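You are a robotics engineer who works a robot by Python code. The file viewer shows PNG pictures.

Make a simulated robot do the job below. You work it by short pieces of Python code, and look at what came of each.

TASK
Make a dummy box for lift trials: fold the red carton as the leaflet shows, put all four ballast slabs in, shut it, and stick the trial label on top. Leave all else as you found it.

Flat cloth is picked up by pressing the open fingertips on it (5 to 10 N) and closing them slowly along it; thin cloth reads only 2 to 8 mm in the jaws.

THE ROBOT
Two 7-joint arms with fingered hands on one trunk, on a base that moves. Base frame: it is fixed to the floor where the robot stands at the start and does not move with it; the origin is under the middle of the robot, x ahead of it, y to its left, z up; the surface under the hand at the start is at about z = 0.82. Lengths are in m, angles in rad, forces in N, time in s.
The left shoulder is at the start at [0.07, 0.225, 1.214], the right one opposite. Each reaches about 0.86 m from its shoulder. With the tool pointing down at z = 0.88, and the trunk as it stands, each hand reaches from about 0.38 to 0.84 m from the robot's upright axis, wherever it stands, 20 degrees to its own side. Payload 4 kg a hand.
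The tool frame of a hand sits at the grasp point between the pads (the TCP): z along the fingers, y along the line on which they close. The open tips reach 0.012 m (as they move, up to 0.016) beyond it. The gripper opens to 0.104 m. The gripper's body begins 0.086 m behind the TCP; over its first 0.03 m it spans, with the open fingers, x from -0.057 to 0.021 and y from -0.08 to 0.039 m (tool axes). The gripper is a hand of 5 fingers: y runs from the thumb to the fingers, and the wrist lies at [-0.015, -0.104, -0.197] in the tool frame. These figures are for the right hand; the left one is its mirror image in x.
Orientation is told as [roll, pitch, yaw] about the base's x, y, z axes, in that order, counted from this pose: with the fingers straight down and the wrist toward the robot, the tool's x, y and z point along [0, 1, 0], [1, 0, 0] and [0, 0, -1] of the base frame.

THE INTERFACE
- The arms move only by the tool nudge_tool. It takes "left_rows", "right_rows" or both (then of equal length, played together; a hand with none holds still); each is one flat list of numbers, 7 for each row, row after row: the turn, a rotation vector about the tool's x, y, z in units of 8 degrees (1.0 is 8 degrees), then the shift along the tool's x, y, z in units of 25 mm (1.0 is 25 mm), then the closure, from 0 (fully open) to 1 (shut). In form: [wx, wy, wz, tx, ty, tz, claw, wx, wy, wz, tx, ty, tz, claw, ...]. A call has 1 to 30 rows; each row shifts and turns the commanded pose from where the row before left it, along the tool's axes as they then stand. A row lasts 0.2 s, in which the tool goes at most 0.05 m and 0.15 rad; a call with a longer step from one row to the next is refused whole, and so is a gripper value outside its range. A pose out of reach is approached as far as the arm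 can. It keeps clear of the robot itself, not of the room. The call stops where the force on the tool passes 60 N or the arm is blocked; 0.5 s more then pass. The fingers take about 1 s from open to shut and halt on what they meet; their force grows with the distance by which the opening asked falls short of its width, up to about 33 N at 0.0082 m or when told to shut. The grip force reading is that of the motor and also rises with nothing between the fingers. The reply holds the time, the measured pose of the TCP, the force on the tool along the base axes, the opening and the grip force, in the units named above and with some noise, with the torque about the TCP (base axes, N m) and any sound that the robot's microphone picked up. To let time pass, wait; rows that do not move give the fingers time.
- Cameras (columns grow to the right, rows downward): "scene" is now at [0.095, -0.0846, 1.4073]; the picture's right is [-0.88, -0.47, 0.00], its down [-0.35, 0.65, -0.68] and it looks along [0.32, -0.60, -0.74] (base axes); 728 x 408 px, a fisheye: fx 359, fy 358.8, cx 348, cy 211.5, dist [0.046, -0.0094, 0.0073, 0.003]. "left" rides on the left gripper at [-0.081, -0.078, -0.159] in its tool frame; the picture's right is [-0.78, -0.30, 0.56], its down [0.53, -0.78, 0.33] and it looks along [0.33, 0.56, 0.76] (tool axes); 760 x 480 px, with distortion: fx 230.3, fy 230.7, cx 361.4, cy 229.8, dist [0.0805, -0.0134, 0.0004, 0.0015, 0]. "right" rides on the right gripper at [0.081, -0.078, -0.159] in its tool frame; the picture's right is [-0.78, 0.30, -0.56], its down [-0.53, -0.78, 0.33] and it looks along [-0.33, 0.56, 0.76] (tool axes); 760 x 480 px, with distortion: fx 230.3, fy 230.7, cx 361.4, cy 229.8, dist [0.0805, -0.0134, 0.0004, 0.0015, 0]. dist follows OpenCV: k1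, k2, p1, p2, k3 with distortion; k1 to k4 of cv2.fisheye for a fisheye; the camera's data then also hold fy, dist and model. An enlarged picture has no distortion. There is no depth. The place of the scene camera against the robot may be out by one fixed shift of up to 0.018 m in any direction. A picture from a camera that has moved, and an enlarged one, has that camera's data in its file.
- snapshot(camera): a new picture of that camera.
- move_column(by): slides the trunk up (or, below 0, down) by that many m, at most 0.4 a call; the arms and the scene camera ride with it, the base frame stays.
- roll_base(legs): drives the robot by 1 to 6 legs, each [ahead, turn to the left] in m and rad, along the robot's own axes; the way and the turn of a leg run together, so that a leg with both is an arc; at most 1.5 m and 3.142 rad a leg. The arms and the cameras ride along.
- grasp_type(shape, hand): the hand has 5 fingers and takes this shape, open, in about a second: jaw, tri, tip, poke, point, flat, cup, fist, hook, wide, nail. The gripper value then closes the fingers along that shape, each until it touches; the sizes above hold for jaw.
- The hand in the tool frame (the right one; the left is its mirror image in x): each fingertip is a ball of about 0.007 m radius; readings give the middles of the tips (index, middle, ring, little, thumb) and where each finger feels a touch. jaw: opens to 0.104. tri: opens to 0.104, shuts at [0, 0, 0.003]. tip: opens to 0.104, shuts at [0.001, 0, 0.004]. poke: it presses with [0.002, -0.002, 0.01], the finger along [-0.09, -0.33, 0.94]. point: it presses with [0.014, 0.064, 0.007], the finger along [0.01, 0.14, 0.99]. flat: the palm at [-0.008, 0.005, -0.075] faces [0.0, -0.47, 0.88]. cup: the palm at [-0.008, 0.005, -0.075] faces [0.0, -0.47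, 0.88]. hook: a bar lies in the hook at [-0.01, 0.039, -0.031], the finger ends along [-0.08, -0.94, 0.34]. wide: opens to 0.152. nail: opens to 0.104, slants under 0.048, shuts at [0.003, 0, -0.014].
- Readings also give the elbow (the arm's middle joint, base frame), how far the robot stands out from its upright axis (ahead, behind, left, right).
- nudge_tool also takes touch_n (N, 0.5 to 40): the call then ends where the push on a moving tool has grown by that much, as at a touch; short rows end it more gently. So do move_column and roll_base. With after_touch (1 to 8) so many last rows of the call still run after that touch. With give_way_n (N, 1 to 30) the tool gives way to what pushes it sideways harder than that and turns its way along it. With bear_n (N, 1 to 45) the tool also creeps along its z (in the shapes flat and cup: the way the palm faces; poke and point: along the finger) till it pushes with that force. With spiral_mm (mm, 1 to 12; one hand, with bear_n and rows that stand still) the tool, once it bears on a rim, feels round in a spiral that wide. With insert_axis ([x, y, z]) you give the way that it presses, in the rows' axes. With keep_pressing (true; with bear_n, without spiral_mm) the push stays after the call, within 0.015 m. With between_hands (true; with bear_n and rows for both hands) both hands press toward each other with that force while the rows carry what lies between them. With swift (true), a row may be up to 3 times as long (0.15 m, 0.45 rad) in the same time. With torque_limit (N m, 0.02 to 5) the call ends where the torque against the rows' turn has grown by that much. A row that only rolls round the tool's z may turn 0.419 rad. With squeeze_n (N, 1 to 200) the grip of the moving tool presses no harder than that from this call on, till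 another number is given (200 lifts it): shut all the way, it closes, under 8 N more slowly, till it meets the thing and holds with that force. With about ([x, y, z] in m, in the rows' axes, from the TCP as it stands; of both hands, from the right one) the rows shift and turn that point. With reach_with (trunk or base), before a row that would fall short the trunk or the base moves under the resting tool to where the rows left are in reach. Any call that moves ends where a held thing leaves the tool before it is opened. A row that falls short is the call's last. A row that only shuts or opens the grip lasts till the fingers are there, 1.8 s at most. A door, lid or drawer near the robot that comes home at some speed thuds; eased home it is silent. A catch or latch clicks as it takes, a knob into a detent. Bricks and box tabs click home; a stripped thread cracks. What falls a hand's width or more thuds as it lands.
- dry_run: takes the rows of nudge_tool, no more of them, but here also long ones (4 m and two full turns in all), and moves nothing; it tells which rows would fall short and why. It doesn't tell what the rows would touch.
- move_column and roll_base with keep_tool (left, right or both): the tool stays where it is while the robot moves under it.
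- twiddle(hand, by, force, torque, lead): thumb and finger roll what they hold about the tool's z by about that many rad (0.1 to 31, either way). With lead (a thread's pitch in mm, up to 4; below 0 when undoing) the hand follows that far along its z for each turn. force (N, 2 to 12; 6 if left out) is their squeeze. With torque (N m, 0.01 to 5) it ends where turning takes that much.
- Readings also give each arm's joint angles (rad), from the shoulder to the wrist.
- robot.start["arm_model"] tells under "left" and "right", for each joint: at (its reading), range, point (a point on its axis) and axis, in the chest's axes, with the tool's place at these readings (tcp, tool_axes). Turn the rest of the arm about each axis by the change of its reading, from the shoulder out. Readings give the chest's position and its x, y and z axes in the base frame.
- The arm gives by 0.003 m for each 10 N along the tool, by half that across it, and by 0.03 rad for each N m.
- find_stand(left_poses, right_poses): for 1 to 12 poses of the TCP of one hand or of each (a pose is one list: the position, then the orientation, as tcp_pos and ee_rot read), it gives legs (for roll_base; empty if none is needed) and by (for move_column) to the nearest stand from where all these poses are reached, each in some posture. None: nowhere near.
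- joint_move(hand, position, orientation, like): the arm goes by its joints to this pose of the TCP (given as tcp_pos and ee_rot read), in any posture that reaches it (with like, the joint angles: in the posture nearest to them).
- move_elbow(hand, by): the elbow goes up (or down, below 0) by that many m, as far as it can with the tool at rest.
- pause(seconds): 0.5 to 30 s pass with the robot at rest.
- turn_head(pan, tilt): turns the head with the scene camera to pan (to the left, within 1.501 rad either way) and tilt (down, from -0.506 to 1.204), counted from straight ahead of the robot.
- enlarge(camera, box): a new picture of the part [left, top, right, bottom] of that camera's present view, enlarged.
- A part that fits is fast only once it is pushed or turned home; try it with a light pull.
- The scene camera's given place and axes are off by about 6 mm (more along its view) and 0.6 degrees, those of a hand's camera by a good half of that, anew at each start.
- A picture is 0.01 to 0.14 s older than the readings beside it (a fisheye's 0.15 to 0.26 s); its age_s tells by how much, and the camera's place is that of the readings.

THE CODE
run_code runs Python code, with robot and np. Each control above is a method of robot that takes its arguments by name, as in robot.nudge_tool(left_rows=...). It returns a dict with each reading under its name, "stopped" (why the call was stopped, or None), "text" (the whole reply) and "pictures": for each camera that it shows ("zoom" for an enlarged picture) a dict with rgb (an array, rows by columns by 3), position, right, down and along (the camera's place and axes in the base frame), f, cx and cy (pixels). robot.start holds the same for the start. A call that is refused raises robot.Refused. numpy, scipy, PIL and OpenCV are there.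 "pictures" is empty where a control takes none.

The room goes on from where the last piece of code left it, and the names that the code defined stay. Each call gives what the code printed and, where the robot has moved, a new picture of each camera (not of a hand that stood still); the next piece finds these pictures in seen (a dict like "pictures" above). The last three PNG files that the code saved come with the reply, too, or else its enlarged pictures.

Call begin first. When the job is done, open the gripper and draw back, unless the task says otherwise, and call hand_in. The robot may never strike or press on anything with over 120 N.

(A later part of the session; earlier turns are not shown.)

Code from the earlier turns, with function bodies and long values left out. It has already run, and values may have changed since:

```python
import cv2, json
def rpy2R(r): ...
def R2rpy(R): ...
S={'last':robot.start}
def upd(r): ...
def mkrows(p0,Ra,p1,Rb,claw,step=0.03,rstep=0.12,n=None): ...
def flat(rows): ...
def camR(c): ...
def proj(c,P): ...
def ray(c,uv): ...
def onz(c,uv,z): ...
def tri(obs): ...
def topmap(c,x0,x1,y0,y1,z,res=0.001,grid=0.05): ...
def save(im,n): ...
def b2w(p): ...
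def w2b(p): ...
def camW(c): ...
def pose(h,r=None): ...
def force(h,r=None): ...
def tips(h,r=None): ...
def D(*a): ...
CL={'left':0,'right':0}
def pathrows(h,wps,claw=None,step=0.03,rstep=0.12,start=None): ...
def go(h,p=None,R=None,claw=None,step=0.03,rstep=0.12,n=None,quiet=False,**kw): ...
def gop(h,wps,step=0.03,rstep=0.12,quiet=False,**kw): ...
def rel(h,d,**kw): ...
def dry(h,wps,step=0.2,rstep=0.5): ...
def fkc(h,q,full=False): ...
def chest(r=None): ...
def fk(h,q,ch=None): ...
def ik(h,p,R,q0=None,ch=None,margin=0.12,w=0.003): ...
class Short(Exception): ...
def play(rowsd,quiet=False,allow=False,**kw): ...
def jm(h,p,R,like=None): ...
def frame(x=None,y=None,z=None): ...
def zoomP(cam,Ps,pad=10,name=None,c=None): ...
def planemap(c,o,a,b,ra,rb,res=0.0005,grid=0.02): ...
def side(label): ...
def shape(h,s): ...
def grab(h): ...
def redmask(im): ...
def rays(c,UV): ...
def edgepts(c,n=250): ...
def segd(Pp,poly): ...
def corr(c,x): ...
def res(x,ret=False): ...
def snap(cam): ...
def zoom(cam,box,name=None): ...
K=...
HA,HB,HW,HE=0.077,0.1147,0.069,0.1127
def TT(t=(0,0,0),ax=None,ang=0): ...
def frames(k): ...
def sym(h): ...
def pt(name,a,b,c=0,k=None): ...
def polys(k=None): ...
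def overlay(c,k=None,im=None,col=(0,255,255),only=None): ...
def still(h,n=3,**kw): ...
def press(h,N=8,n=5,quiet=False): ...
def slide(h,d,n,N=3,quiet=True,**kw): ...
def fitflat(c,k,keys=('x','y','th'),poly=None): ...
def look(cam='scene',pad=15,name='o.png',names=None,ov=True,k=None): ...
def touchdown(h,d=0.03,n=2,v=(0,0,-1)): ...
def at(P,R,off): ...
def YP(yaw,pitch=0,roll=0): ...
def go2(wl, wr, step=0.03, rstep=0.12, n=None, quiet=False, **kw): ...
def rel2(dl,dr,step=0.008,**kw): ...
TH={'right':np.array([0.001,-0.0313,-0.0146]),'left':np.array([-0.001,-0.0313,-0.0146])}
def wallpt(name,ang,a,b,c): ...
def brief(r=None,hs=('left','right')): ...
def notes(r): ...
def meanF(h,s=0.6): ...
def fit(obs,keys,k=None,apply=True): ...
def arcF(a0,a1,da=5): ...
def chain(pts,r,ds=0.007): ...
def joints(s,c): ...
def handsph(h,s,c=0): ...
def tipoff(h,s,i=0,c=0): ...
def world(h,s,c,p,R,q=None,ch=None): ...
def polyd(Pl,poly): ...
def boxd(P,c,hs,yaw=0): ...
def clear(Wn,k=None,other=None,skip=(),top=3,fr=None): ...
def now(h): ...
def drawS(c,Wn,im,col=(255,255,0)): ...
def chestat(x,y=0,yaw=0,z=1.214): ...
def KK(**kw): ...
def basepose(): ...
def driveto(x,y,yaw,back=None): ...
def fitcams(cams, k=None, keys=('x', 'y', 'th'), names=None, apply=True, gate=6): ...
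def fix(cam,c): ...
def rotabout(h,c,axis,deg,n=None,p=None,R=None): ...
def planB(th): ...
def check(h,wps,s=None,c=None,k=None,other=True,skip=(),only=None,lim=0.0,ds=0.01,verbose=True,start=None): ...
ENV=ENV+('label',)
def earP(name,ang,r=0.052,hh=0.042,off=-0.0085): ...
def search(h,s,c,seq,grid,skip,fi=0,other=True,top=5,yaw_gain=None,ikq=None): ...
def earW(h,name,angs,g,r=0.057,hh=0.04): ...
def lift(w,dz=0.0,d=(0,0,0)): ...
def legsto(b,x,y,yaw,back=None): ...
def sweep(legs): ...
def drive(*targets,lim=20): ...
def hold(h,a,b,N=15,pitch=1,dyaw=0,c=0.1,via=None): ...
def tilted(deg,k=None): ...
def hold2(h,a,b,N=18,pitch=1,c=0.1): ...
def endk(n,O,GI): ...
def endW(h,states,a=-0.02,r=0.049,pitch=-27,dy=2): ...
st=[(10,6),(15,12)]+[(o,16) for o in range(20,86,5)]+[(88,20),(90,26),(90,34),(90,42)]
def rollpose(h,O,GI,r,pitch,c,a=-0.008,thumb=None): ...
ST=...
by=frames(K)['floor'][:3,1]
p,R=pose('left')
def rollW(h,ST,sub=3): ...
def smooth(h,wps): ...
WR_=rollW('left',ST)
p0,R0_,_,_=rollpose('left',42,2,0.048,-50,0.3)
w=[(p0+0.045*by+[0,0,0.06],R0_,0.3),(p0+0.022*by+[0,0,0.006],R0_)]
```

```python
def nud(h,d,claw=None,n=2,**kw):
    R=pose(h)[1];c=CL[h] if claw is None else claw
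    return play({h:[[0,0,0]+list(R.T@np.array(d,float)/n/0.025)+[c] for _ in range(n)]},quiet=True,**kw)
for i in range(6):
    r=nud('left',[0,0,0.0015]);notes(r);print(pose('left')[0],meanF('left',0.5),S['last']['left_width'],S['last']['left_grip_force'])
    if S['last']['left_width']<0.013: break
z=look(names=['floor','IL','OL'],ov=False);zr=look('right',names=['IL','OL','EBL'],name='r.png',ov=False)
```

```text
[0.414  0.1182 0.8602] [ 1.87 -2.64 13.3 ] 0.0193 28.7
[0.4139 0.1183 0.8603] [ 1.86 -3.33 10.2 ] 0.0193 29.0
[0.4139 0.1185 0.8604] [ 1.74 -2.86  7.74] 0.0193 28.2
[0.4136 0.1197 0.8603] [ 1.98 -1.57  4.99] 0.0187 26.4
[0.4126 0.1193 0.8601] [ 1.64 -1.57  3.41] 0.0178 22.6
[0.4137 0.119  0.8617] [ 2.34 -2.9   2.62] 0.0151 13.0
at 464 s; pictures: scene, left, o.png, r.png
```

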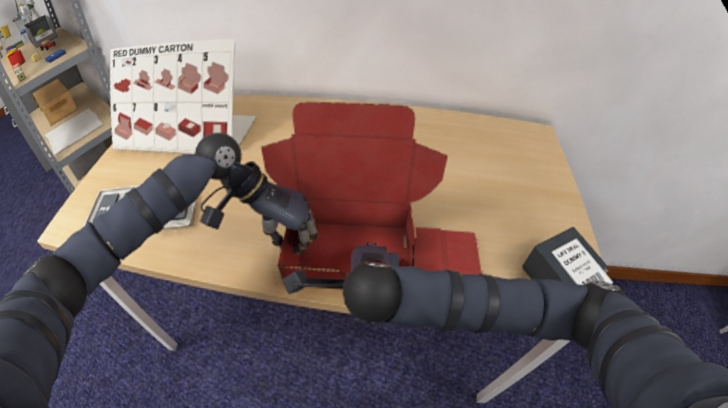

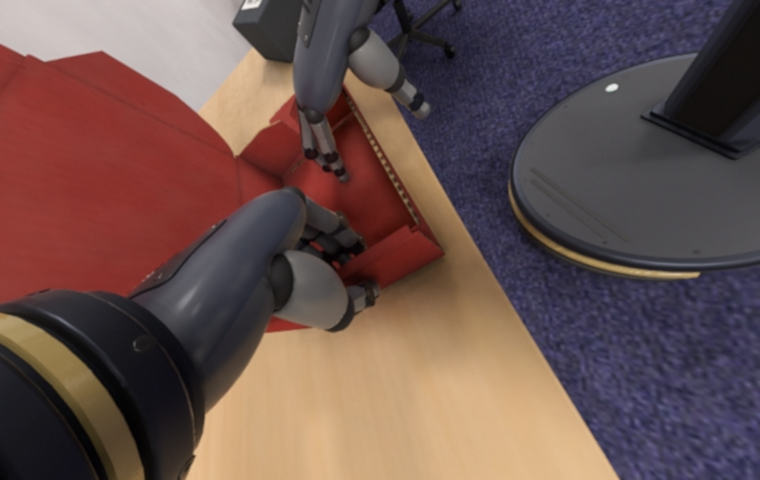

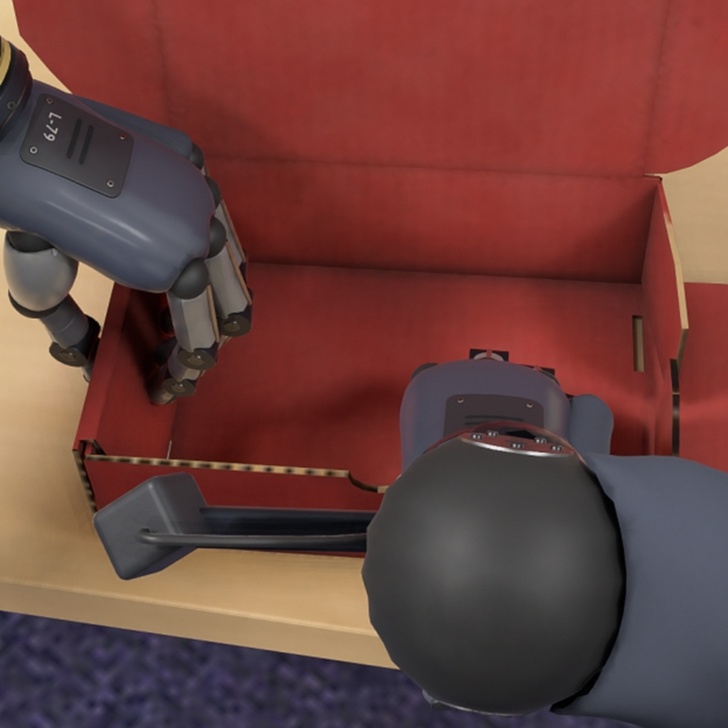

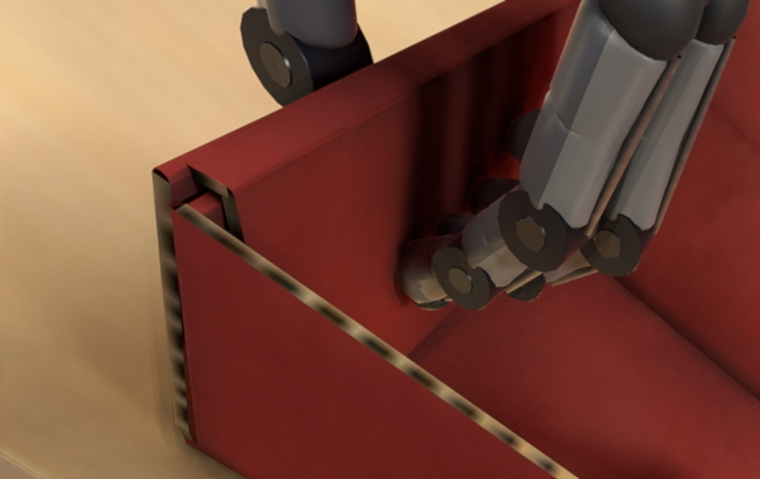

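```python
by=frames(K)['floor'][:3,1]
r=nud('left',[0,0,0.0005]+0.001*by,claw=0.93,n=3);notes(r);print(pose('left')[0],meanF('left',0.5),S['last']['left_width'],S['last']['left_grip_force'])
r=nud('left',0.001*by,claw=0.98,n=3);notes(r);print(pose('left')[0],meanF('left',0.5),S['last']['left_width'],S['last']['left_grip_force'])
z=look(names=['floor','IL','OL'],ov=False);zr=look('right',names=['IL','OL','EBL'],name='r.png',ov=False)
```

```text
[0.4138 0.1227 0.8602] [ 1.04 -0.03  1.32] 0.0108 15.4
[0.4135 0.1225 0.8606] [ 1.87 -2.35  0.62] 0.0078 22.7
at 467 s; pictures: scene, left, o.png, r.png
```

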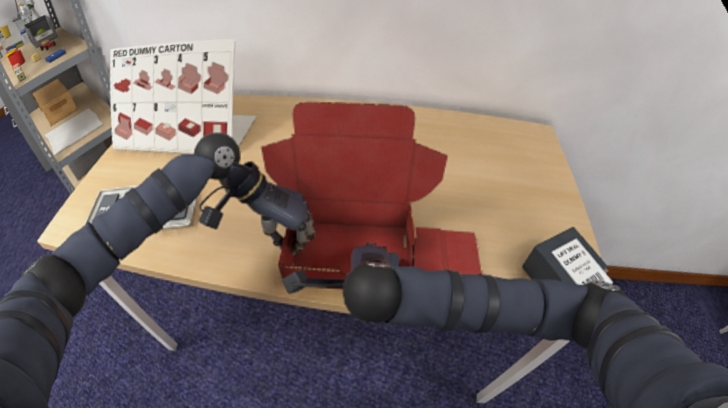

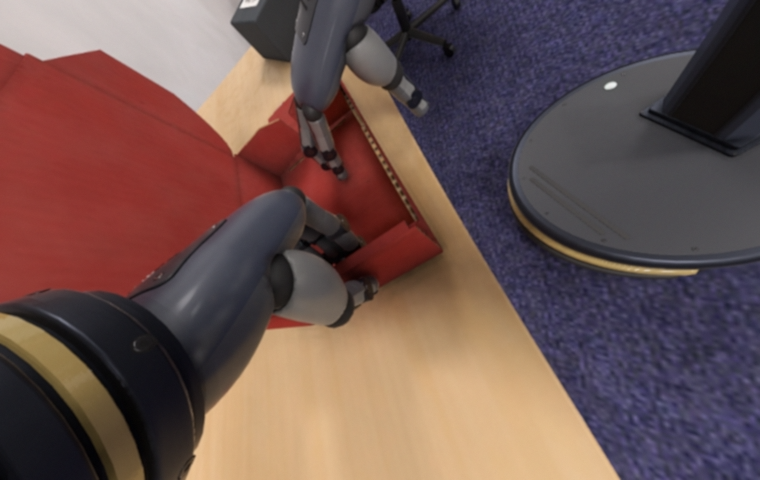

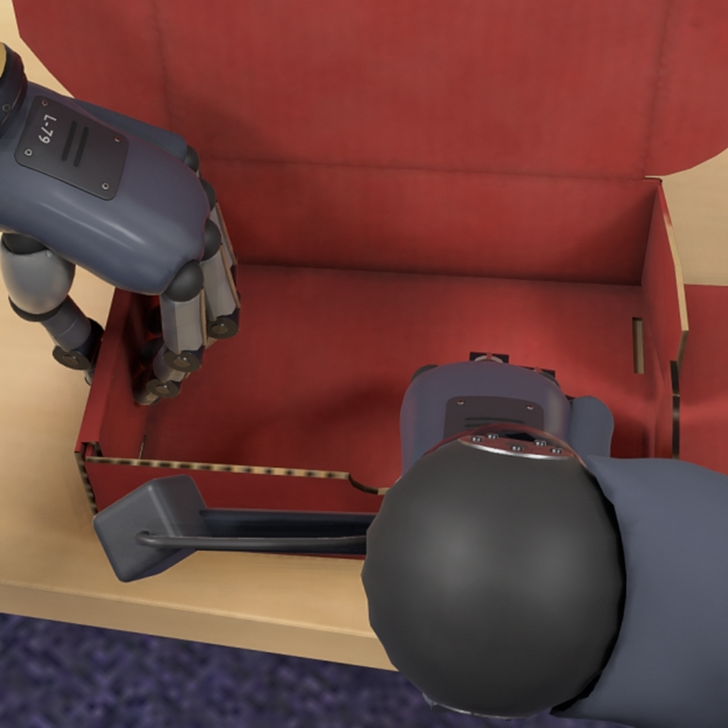

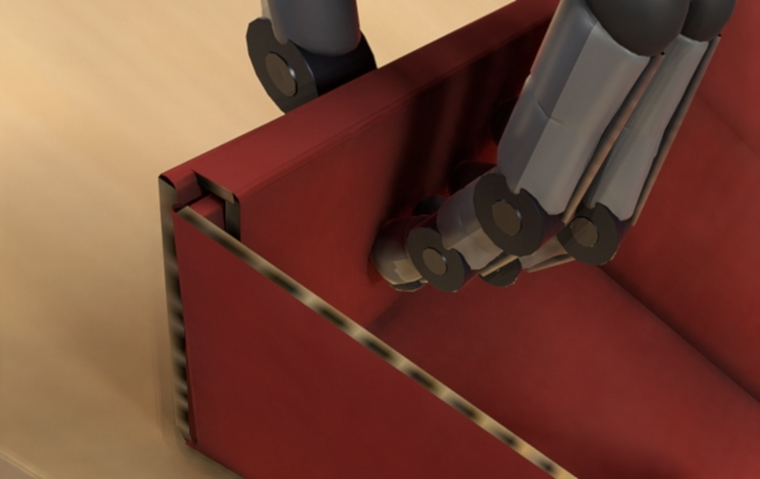

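```python
P=pt('floor',-0.035,0.108);z1=zoomP('scene',[P+[0.02,0.02,0.02],P-[0.02,0.02,0.0]],pad=3,name='a.png')
for i in range(3):
    r=nud('left',[0,0,-0.0015],claw=1.0);notes(r);print(pose('left')[0],meanF('left',0.5),S['last']['left_width'],S['last']['left_grip_force'])
z2=zoomP('scene',[P+[0.02,0.02,0.02],P-[0.02,0.02,0.0]],pad=3,name='b.png')
save(np.hstack([cv2.resize(z1['rgb'],(500,500)),cv2.resize(z2['rgb'],(500,500))]),'o.png')
import os;os.remove('a.png');os.remove('b.png')
```

```text
[0.4142 0.1227 0.8604] [ 2.74 -1.61  2.64] 0.0056 32.3
[0.412  0.1226 0.8619] [-0.43 -1.04  5.81] 0.0055 33.2
[0.4121 0.1225 0.8617] [ 0.29 -0.67  8.28] 0.0055 32.7
at 471 s; pictures: scene, o.png
```

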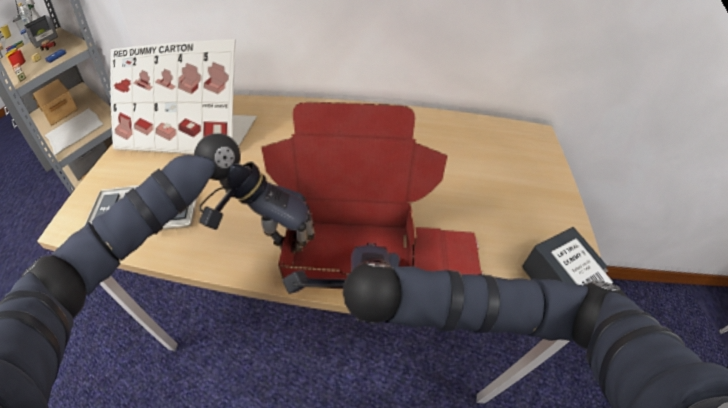

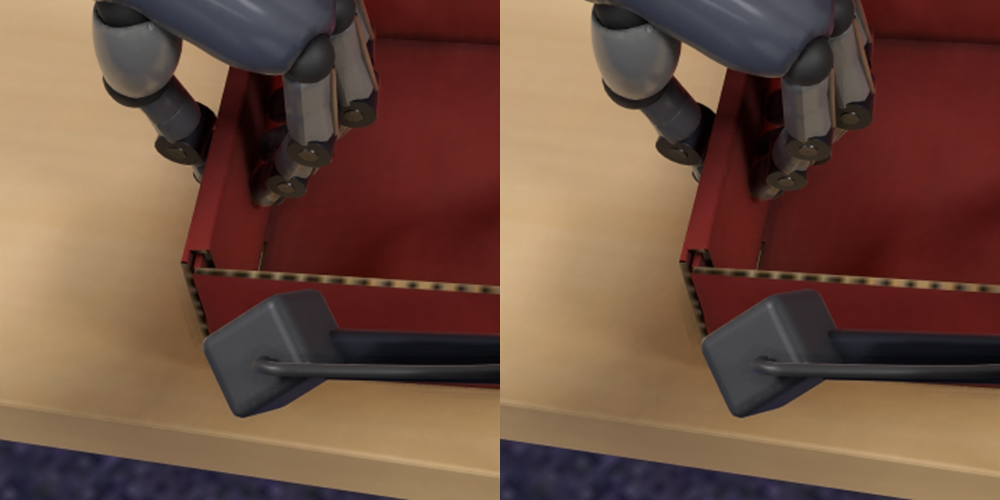

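```python
r=nud('left',[0,0,0.004]);notes(r)
for c in (0.92,0.86,0.8,0.7):
    r=nud('left',[0,0,0],claw=c,n=3);notes(r);print(c,meanF('left',0.5),S['last']['left_width'],S['last']['left_grip_force'],S['last'].get('left_touch'))
z=look(names=['floor','IL','OL'],ov=False);zr=look('right',names=['IL','OL','EBL'],name='r.png',ov=False)
```

```text
>> heard: click, click
0.92 [ 0.75 -1.61  1.06] 0.0108 10.9 [[-0.0065, 0.0053, 0.0036], [0.0114, 0.0051, 0.0044], [0.0271, 0.005, 0.0011], [0.0429, 0.004, -0.0123], [-0.0002, -0.0046, 0.002]]
0.86 [ 0.12 -0.42  0.44] 0.0141 0.2 None
0.8 [-0.17 -0.03  0.18] 0.0215 0.0 None
0.7 [-0.06  0.37 -0.2 ] 0.0322 0.0 None
at 479 s; pictures: scene, left, o.png, r.png
```

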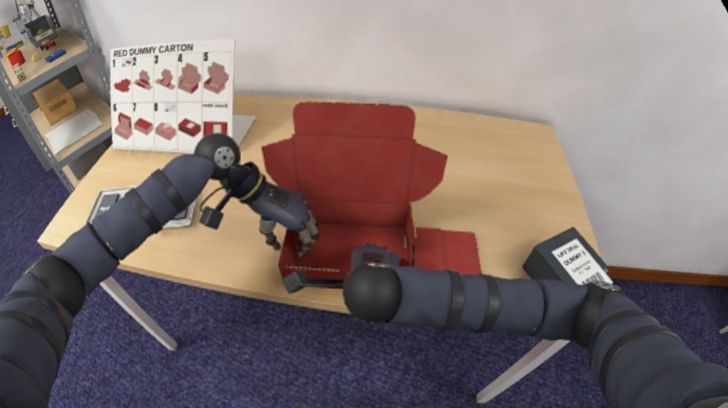

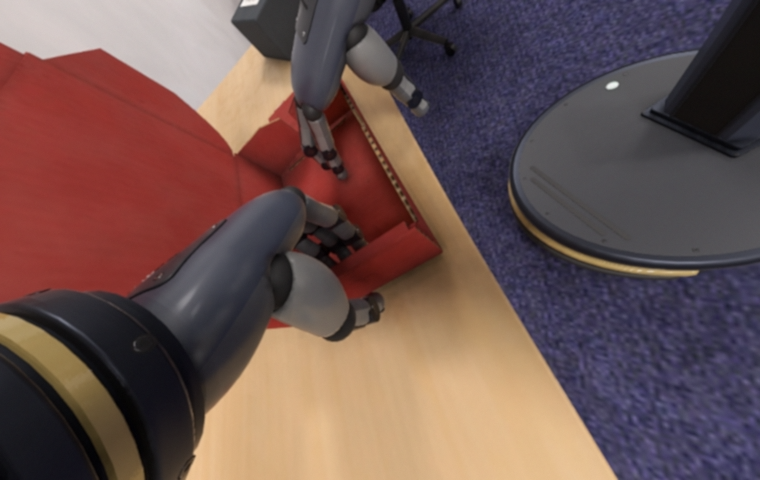

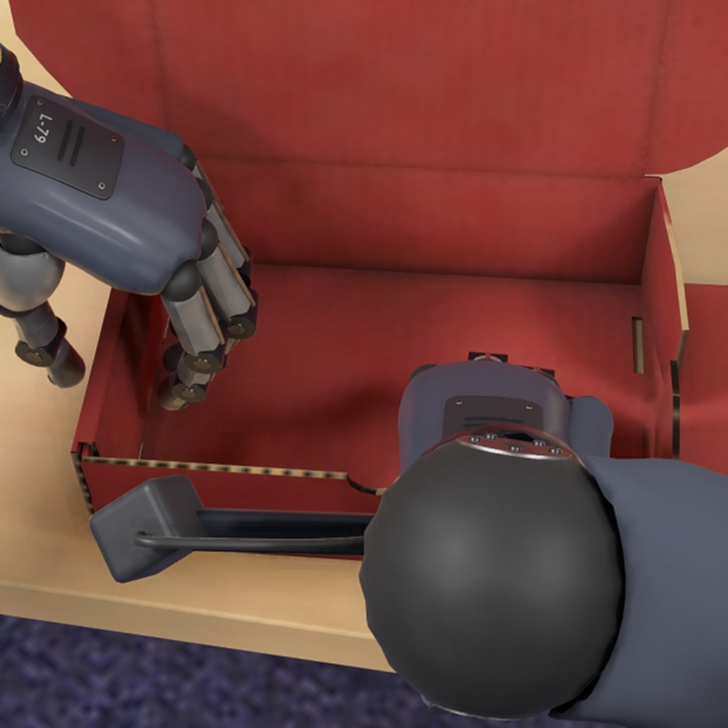

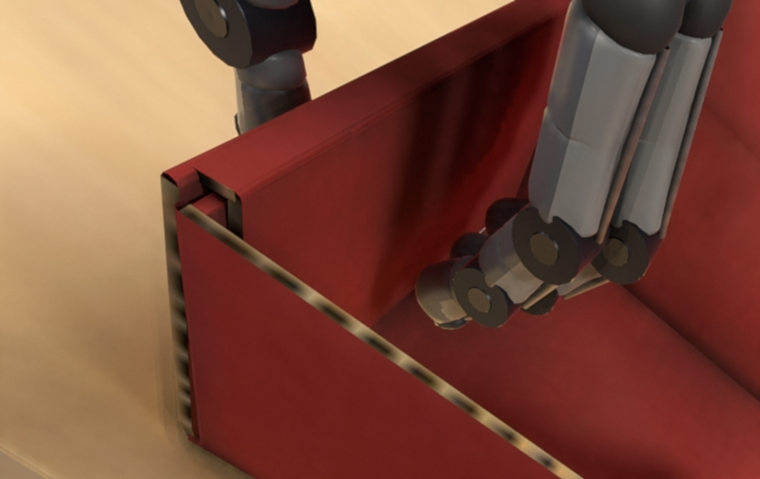

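```python
K.update(OL=90,GL=90,IL=90,EFL=90,EBL=90,F=88,B=88)
rel('right',[0,0,0.012],step=0.004,quiet=True)
w=[(pose('right')[0]+[0,0,0.10],),([0.40,-0.20,0.99],D(0,0,15))];assert check('right',w,lim=2);gop('right',w,quiet=True)
go('left',claw=1.0,squeeze_n=8,quiet=True)
r=nud('left',[0.02,0.11,0.001],n=14);brief(hs=['left'])
go('left',claw=0.65,squeeze_n=200,quiet=True)
w=[(pose('left')[0]+[0,0,0.07],),([0.40,0.30,0.99],D(0,0,-30))];K['x']+=0.02;K['y']+=0.11
assert check('left',w,lim=2);gop('left',w,quiet=True)
z=look(ov=False);fitcams([z],keys=('x','y','th','B'));save(overlay(z),'o.png')
```

```text
check right ik -0.0 [(13.9, 'middleT', 'floor'), (16.2, 'middleT', 'table'), (29.5, 'index', 'F'), (32.0, 'little', 'EFR')]
  left [0.4334 0.232  0.8631] rpy [ -0.6   4.  -84.6] F [ 1.   0.8 -0.8] w 0.0045 jaw touch [[-0.0064, 0.0028, 0.0041], [0.0116, 0.0027, 0.0035], [0.0272, 0.0017, 0.0003], None, [0.0002, -0.0068, 0.0036]]
check left ik -0.0 [(12.6, 'indexT', 'IL'), (13.0, 'indexT', 'GL'), (14.3, 'thumbT', 'OL'), (16.3, 'thumbT', 'EFL')]
{'x': 0.4627, 'y': 0.1266, 'th': 7.6732, 'B': 86.834} med 0.46
at 493 s; pictures: scene, right, left, o.png
```

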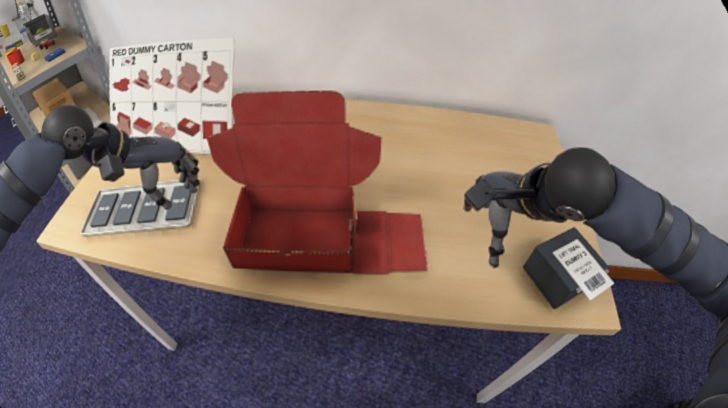

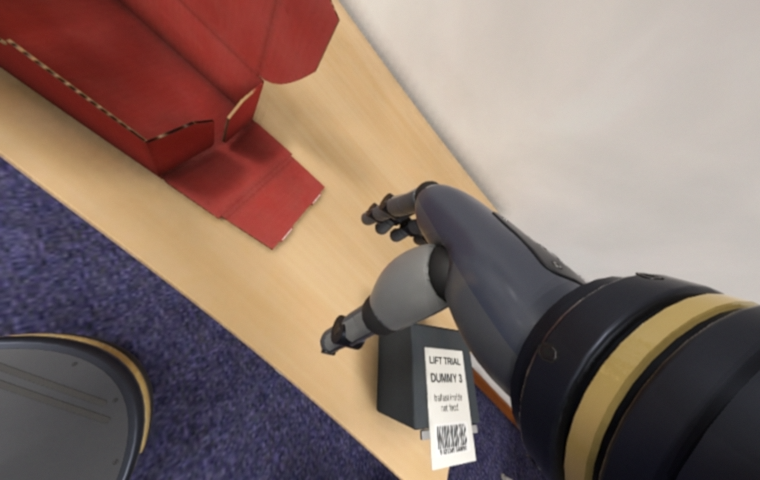

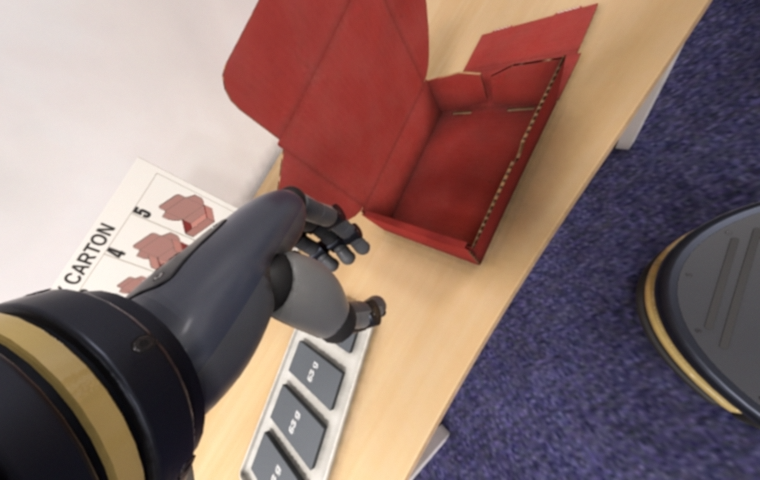

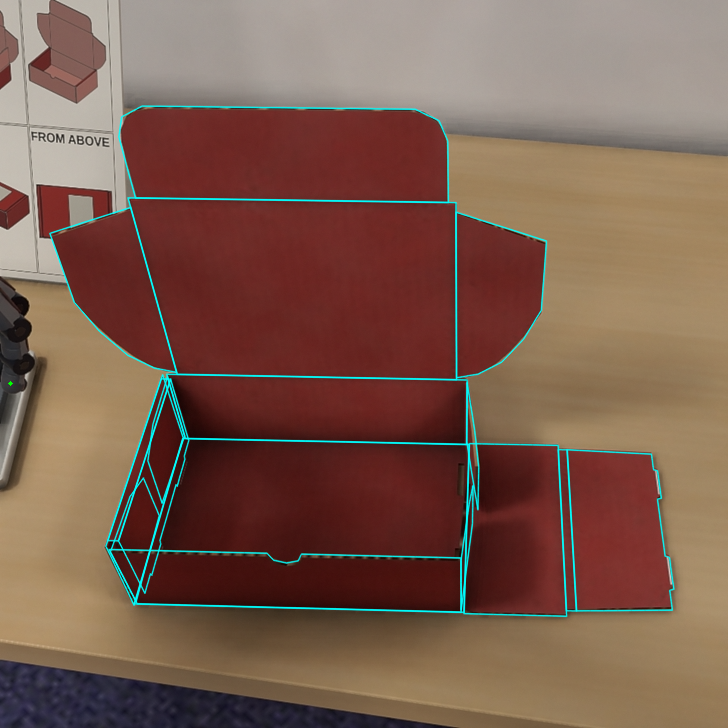

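```python
drive((-0.22,-0.067,None),(-0.06,0.035,8))
shape('right','nail')
z=look(ov=False);fitcams([z],keys=('x','y','th','B'))
bx=frames(K)['floor'][:3,0];by=frames(K)['floor'][:3,1]
Rg=D(0,2,K['th']-3);Pg=pt('F',-0.042,0.028)
w=[(Pg+[0,0,0.10],Rg,0.6),(Pg,Rg)];assert check('left',w,lim=2);gop('left',w,step=0.025,quiet=True)
go('left',claw=0.85,quiet=True);go('left',claw=1.0,squeeze_n=12)
z=look(ov=False);fitcams([z],keys=('x','y','th'))
by=frames(K)['floor'][:3,1]
PL0=pose('left');wl=rotabout('left',pt('floor',HA,0),by,17,n=6)
gop('left',wl,step=0.01);KT=tilted(17);KT['B']=84
z=look(k=KT,ov=False);fitcams([z,snap('right')],k=KT,keys=('x','y','th','dz','ry','rx','B'));save(overlay(z,KT),'o.png');zr=look('right',k=KT,names=['IR','OR','floor'],name='r.png')
```

```text
sweep (22.3, 'little', 'L') [[0.0, -0.16], [-0.14, 0.0], [0.0, 0.57], [0.19, 0.0], [0.0, -0.43]]
base -0.057 0.041 8.2 None
{'x': 0.4632, 'y': 0.1272, 'th': 7.6809, 'B': 86.8122} med 0.53
check left ik -0.0 [(18.8, 'thumbT', 'F'), (27.9, 'little', 'GL'), (27.9, 'little', 'IL'), (28.9, 'indexT', 'floor')]
  left [0.3814 0.1465 0.8621] rpy [0.1 1.9 4.7] F [-0.6 -0.3  0.5] w 0.0001 jaw touch [[-0.0058, -0.0009, 0.0057], [0.0104, -0.002, 0.003], [0.0282, -0.003, 0.0011], None, [0.0, -0.0038, 0.0022]]
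{'x': 0.4625, 'y': 0.1268, 'th': 7.8918} med 0.5
  left [0.4026 0.1464 0.9056] rpy [-0.8 19.1  4.6] F [0.3 0.3 0.5] w 0.0001 jaw touch [[-0.0067, -0.0014, 0.0055], [0.0108, -0.0022, 0.004], [0.0266, -0.0028, 0.001], None, [-0.0001, -0.0043, 0.0028]]
{'x': 0.4665, 'y': 0.1269, 'th': 8.9724, 'dz': 0.0201, 'ry': 16.2772, 'rx': 0.122, 'B': 85.2623} med 0.57
at 515 s; pictures: scene, right, left, o.png, r.png
```

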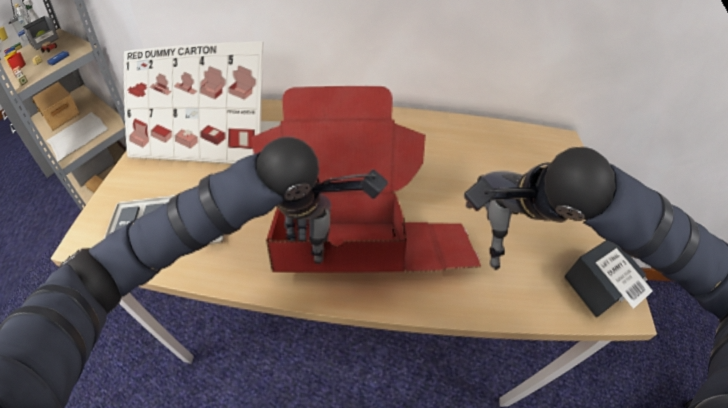

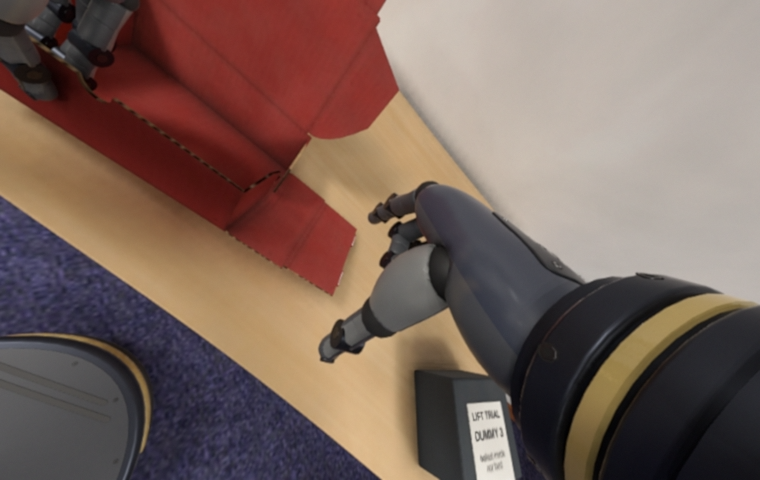

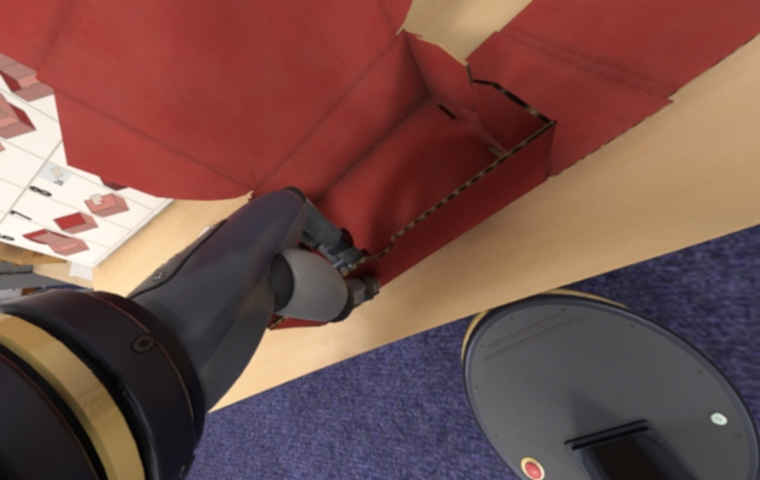

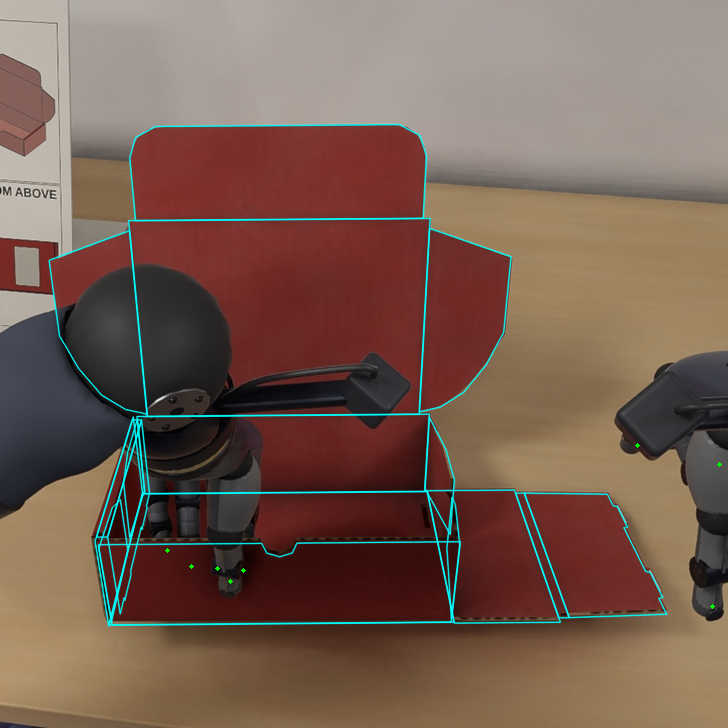

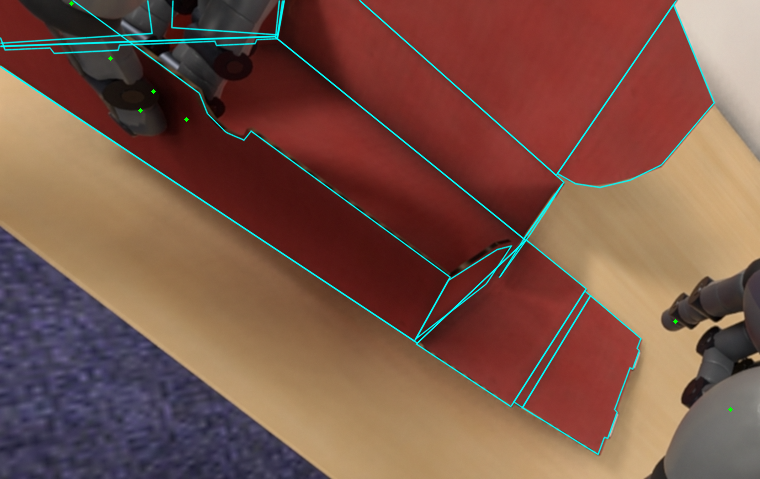

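```python
by=frames(KT)['floor'][:3,1]*[1,1,0]
RNr=YP(KT['th']+88,-27,0);Pt=pt('IR',-0.018,-0.050,0,KT);print(Pt);Pt[2]=0.8335
w=[(at(Pt-0.045*by+[0,0,0.09],RNr,TH['right']),RNr,0.55),(at(Pt-0.045*by,RNr,TH['right']),RNr)]
assert check('right',w,k=KT,lim=0.5);gop('right',w[:1],quiet=True);gop('right',w[1:],step=0.012)
go('right',at(Pt,RNr,TH['right']),RNr,step=0.006,touch_n=3);print(tips('right')[[0,4]])
zr=look('right',k=KT,names=['IR','OR'],name='r.png')
```

```text
[ 0.4872 -0.1151  0.8456]
check right ik -0.0 [(2.1, 'thumb', 'table'), (6.7, 'indexT', 'IR'), (27.7, 'arm', 'printer'), (28.7, 'index', 'GR')]
  right [ 0.4904 -0.1252  0.8345] rpy [  0.2 -26.6  96.5] F [ 0.4  0.1 -0.2] w 0.0472 nail touch None
  right [ 0.4838 -0.0819  0.8351] rpy [ -0.2 -26.9  97.1] F [ 0.6 -0.3 -0.4] w 0.0472 nail touch None
[[ 0.4804 -0.0611  0.862 ]
 [ 0.4873 -0.1163  0.8347]]
at 524 s; pictures: scene, right, r.png
```

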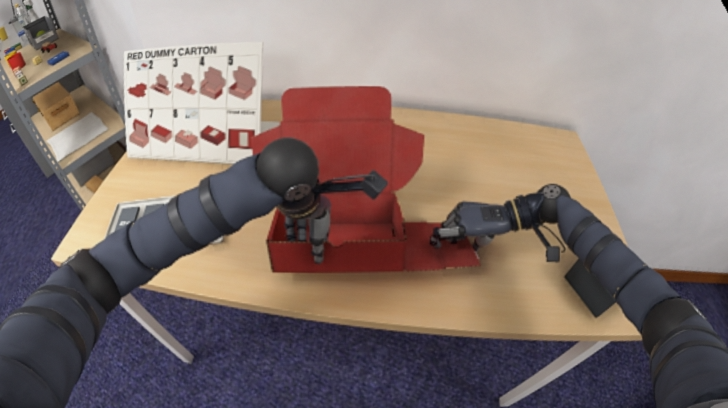

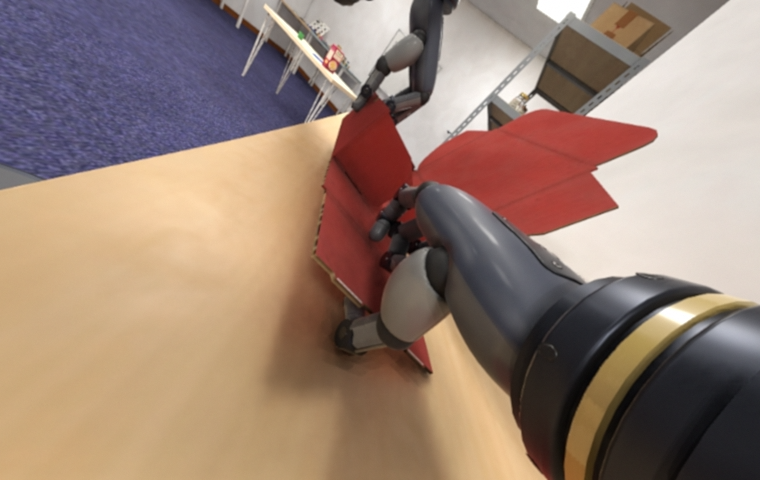

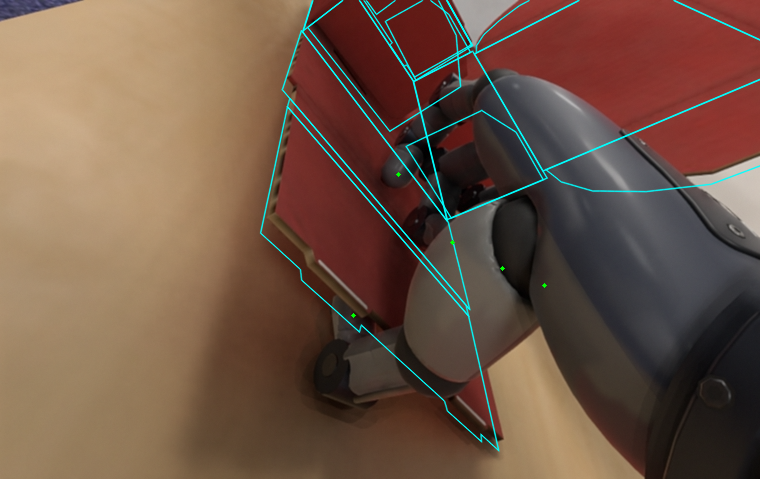

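```python
nud('right',0.003*by)
gop('left',wl[-2::-1]+[(PL0[0]+[0,0,0.0005],PL0[1])],step=0.008,touch_n=6);brief(hs=['right'])
K.update(th=KT['th'],OR=8);z=look(ov=False);fitcams([z],keys=('x','y','th','B'))
hold2('left',-0.026,0.04,22,pitch=6)
z=look(ov=False);fitcams([z],keys=('x','y','th','B'));save(overlay(z),'o.png');zr=look('right',names=['IR','OR'],name='r.png');brief(hs=['right'])
M=np.linalg.inv(frames(K)['floor']);print((M@np.r_[tips('right')[4],1])[:3])
```

```text
left [0.3814 0.1465 0.8633] rpy [-0.1  1.7  4.5] F [0.6 0.4 0.3] w 0.0001 jaw touch [[-0.007, 0.0, 0.0053], [0.011, -0.001, 0.0032], [0.0275, -0.0027, 0.0], None, [0.0002, -0.0042, 0.0019]]
  right [ 0.4847 -0.0783  0.8337] rpy [ -0.1 -27.   97. ] F [-0.8  0.1 -1.4] w 0.0473 nail touch [None, None, None, None, [0.0011, -0.0272, -0.0206]]
{'x': 0.464, 'y': 0.1314, 'th': 10.2836, 'B': 85.7671} med 0.77
touch left [0.3821 0.1477 0.8396] True
  left [0.3805 0.1439 0.838 ] rpy [-0.1  3.  10.7] F [-3.5  2.  21.1] w 0.0925 jaw touch [None, [0.0097, 0.0554, 0.0121], None, None, None]
{'x': 0.4636, 'y': 0.1305, 'th': 9.5745, 'B': 86.7982} med 0.65
  right [ 0.4831 -0.0771  0.8351] rpy [ -0.3 -27.   97.2] F [-0.9  0.7 -0.3] w 0.0483 nail touch [None, None, None, None, [0.0008, -0.0273, -0.0202]]
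[-0.0178 -0.2422  0.0122]
at 533 s; pictures: scene, right, left, o.png, r.png
```

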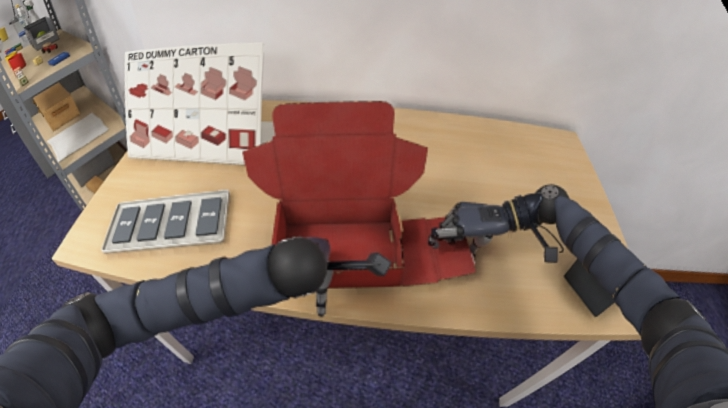

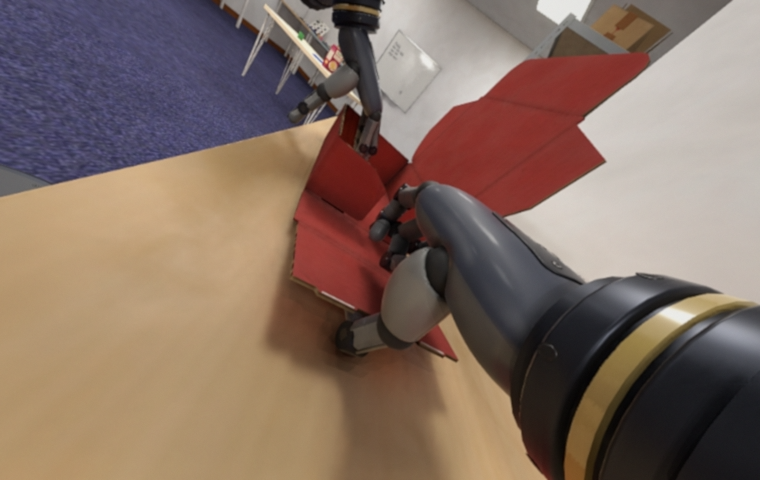

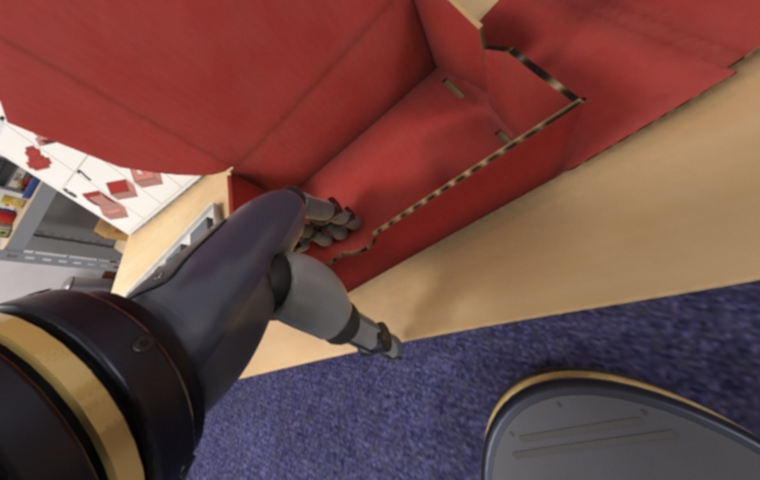

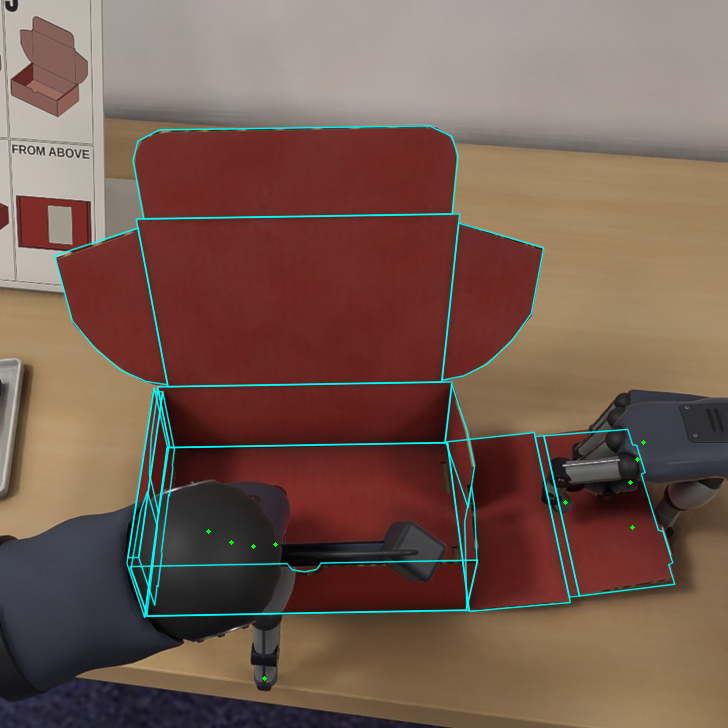

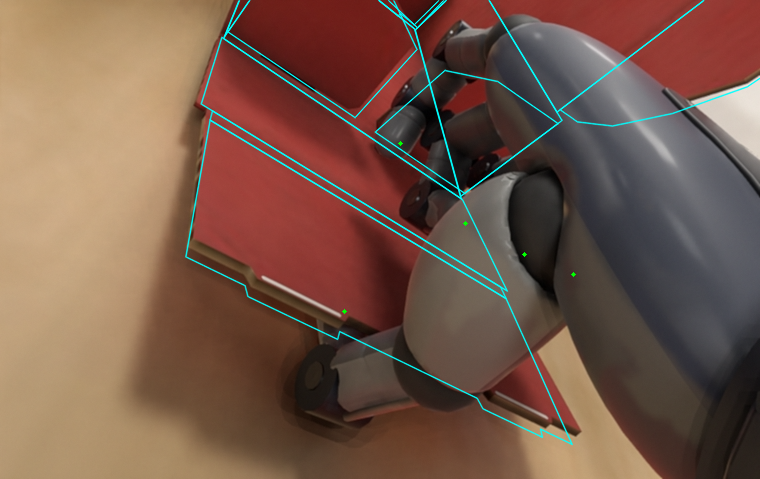

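```python
bx=frames(K)['floor'][:3,0];by=frames(K)['floor'][:3,1]
wa=endW('right',st)
assert check('right',wa,only=ENV+('WR','L','B','F'),lim=2)
gop('right',wa,step=0.012);print(meanF('right'))
K.update(endk('R',90,42));z0=look(names=['floor','IR','OR','WR'],name='o0.png')
wb=endW('right',[(90,30),(85,20),(75,16),(65,14),(55,12),(45,10),(38,8)])
gop('right',wb,step=0.012,quiet=True)
K.update(endk('R',45,10));p,R=pose('right')
w=[(p-0.02*by+[0,0,0.024],R),(p-0.10*by+[0,0,0.09],R)]
assert check('right',w,lim=-1);gop('right',w,step=0.015,quiet=True);shape('right','jaw')
z=look(ov=False);fitcams([z],keys=('x','y','th','B','OR','IR'));save(overlay(z),'o.png')
```

```text
check right ik -0.0 [(8.8, 'thumb', 'table'), (44.8, 'palm', 'L'), (44.9, 'palm', 'WR'), (45.3, 'arm', 'printer')]
  right [0.4534 0.0773 0.9439] rpy [ -0.  -26.9  97.4] F [ 0.5 -2.5  1.2] w 0.0473 nail touch [None, None, None, None, [-0.0026, -0.0265, -0.0064]]
[ 0.34 -2.02  1.09]
check right ik -0.0 [(-0.8, 'middle', 'IR'), (47.0, 'indexT', 'GR'), (52.4, 'indexT', 'OR'), (52.8, 'little', 'WR')]
{'x': 0.4637, 'y': 0.1305, 'th': 9.5567, 'B': 86.7587, 'OR': 45.0, 'IR': 5.0} med 0.57
at 546 s; pictures: scene, right, o0.png, o.png
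```

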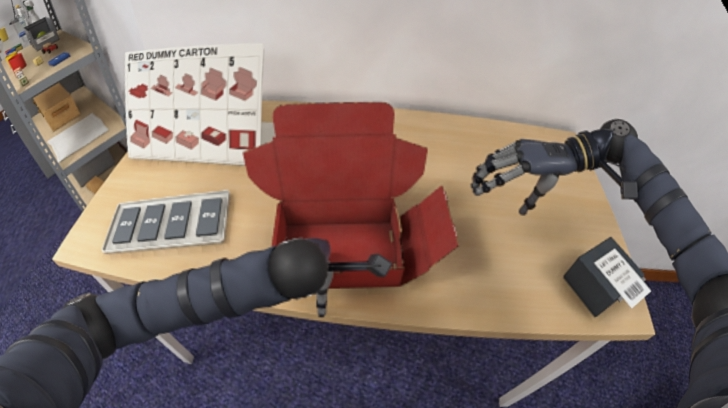

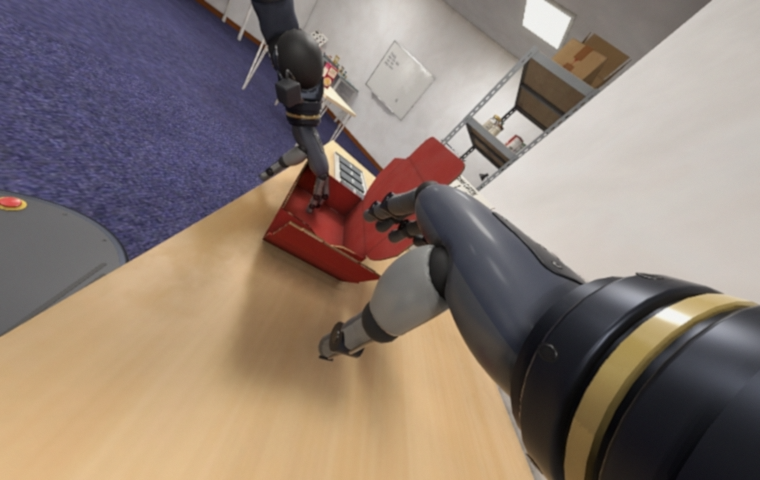

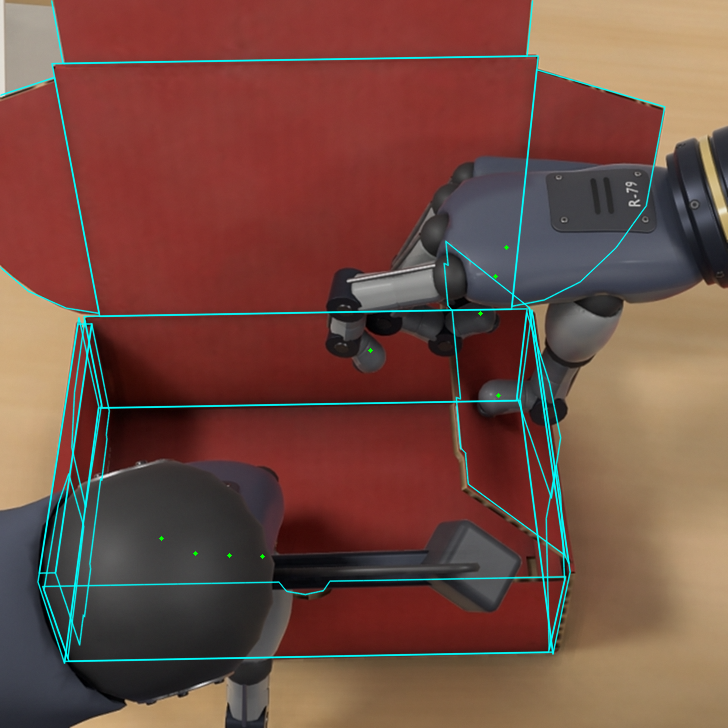

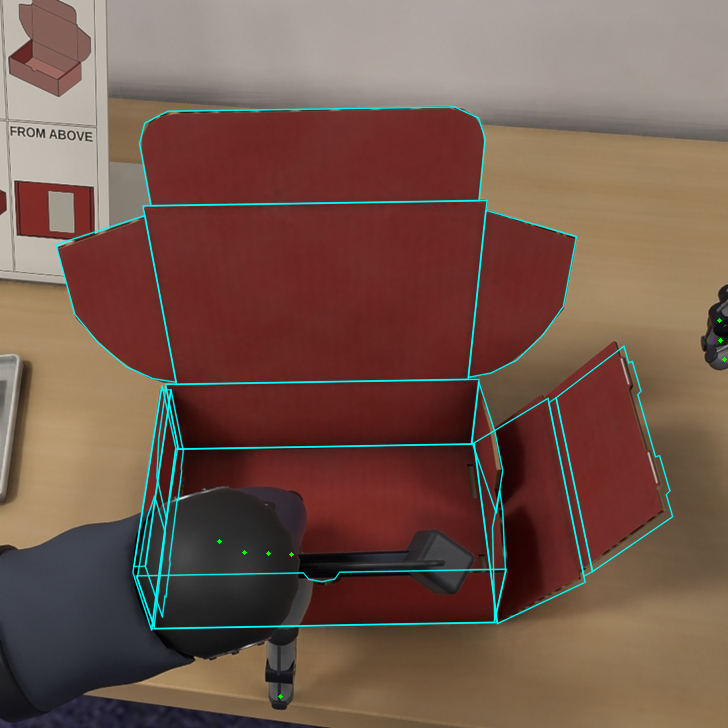

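```python
K['OR']=47;K['IR']=8
ST2=[(47,10,0.048,-42,0.3,None),(60,14,0.05,-42,0.3,None)]+ST[2:]
WR_=rollW('right',ST2);p0,R0_,_,_=rollpose('right',45,6,0.048,-42,0.3)
w=[(p0-0.035*by+[0,0,0.06],R0_,0.3),(p0-0.02*by+[0,0,0.004],R0_)]
assert check('right',w,lim=2)
assert check('right',w+[x[:3] for x in WR_],only=ENV+('WR','L','B','F'),lim=2)
gop('right',w,step=0.02,quiet=True)
play({'right':smooth('right',WR_[:7])});print(meanF('right'))
K.update(endk('R',90,90));z0=look(names=['floor','IR','OR'],name='o0.png')
```

```text
check right ik -0.0 [(14.4, 'cam', 'printer'), (19.7, 'thumbT', 'table'), (23.7, 'cam', 'label'), (28.9, 'middle', 'IR')]
check right ik -0.0 [(14.4, 'cam', 'printer'), (19.7, 'thumbT', 'table'), (23.7, 'cam', 'label'), (40.5, 'palm', 'L')]
  right [0.4608 0.03   0.9049] rpy [ 0.4 -8.5 99.6] F [-1.4  0.   2.6] w 0.0568 jaw touch [None, [-0.0106, 0.0333, 0.0122], None, None, None]
[-0.29 -0.69  1.93]
at 555 s; pictures: scene, right, o0.png
```

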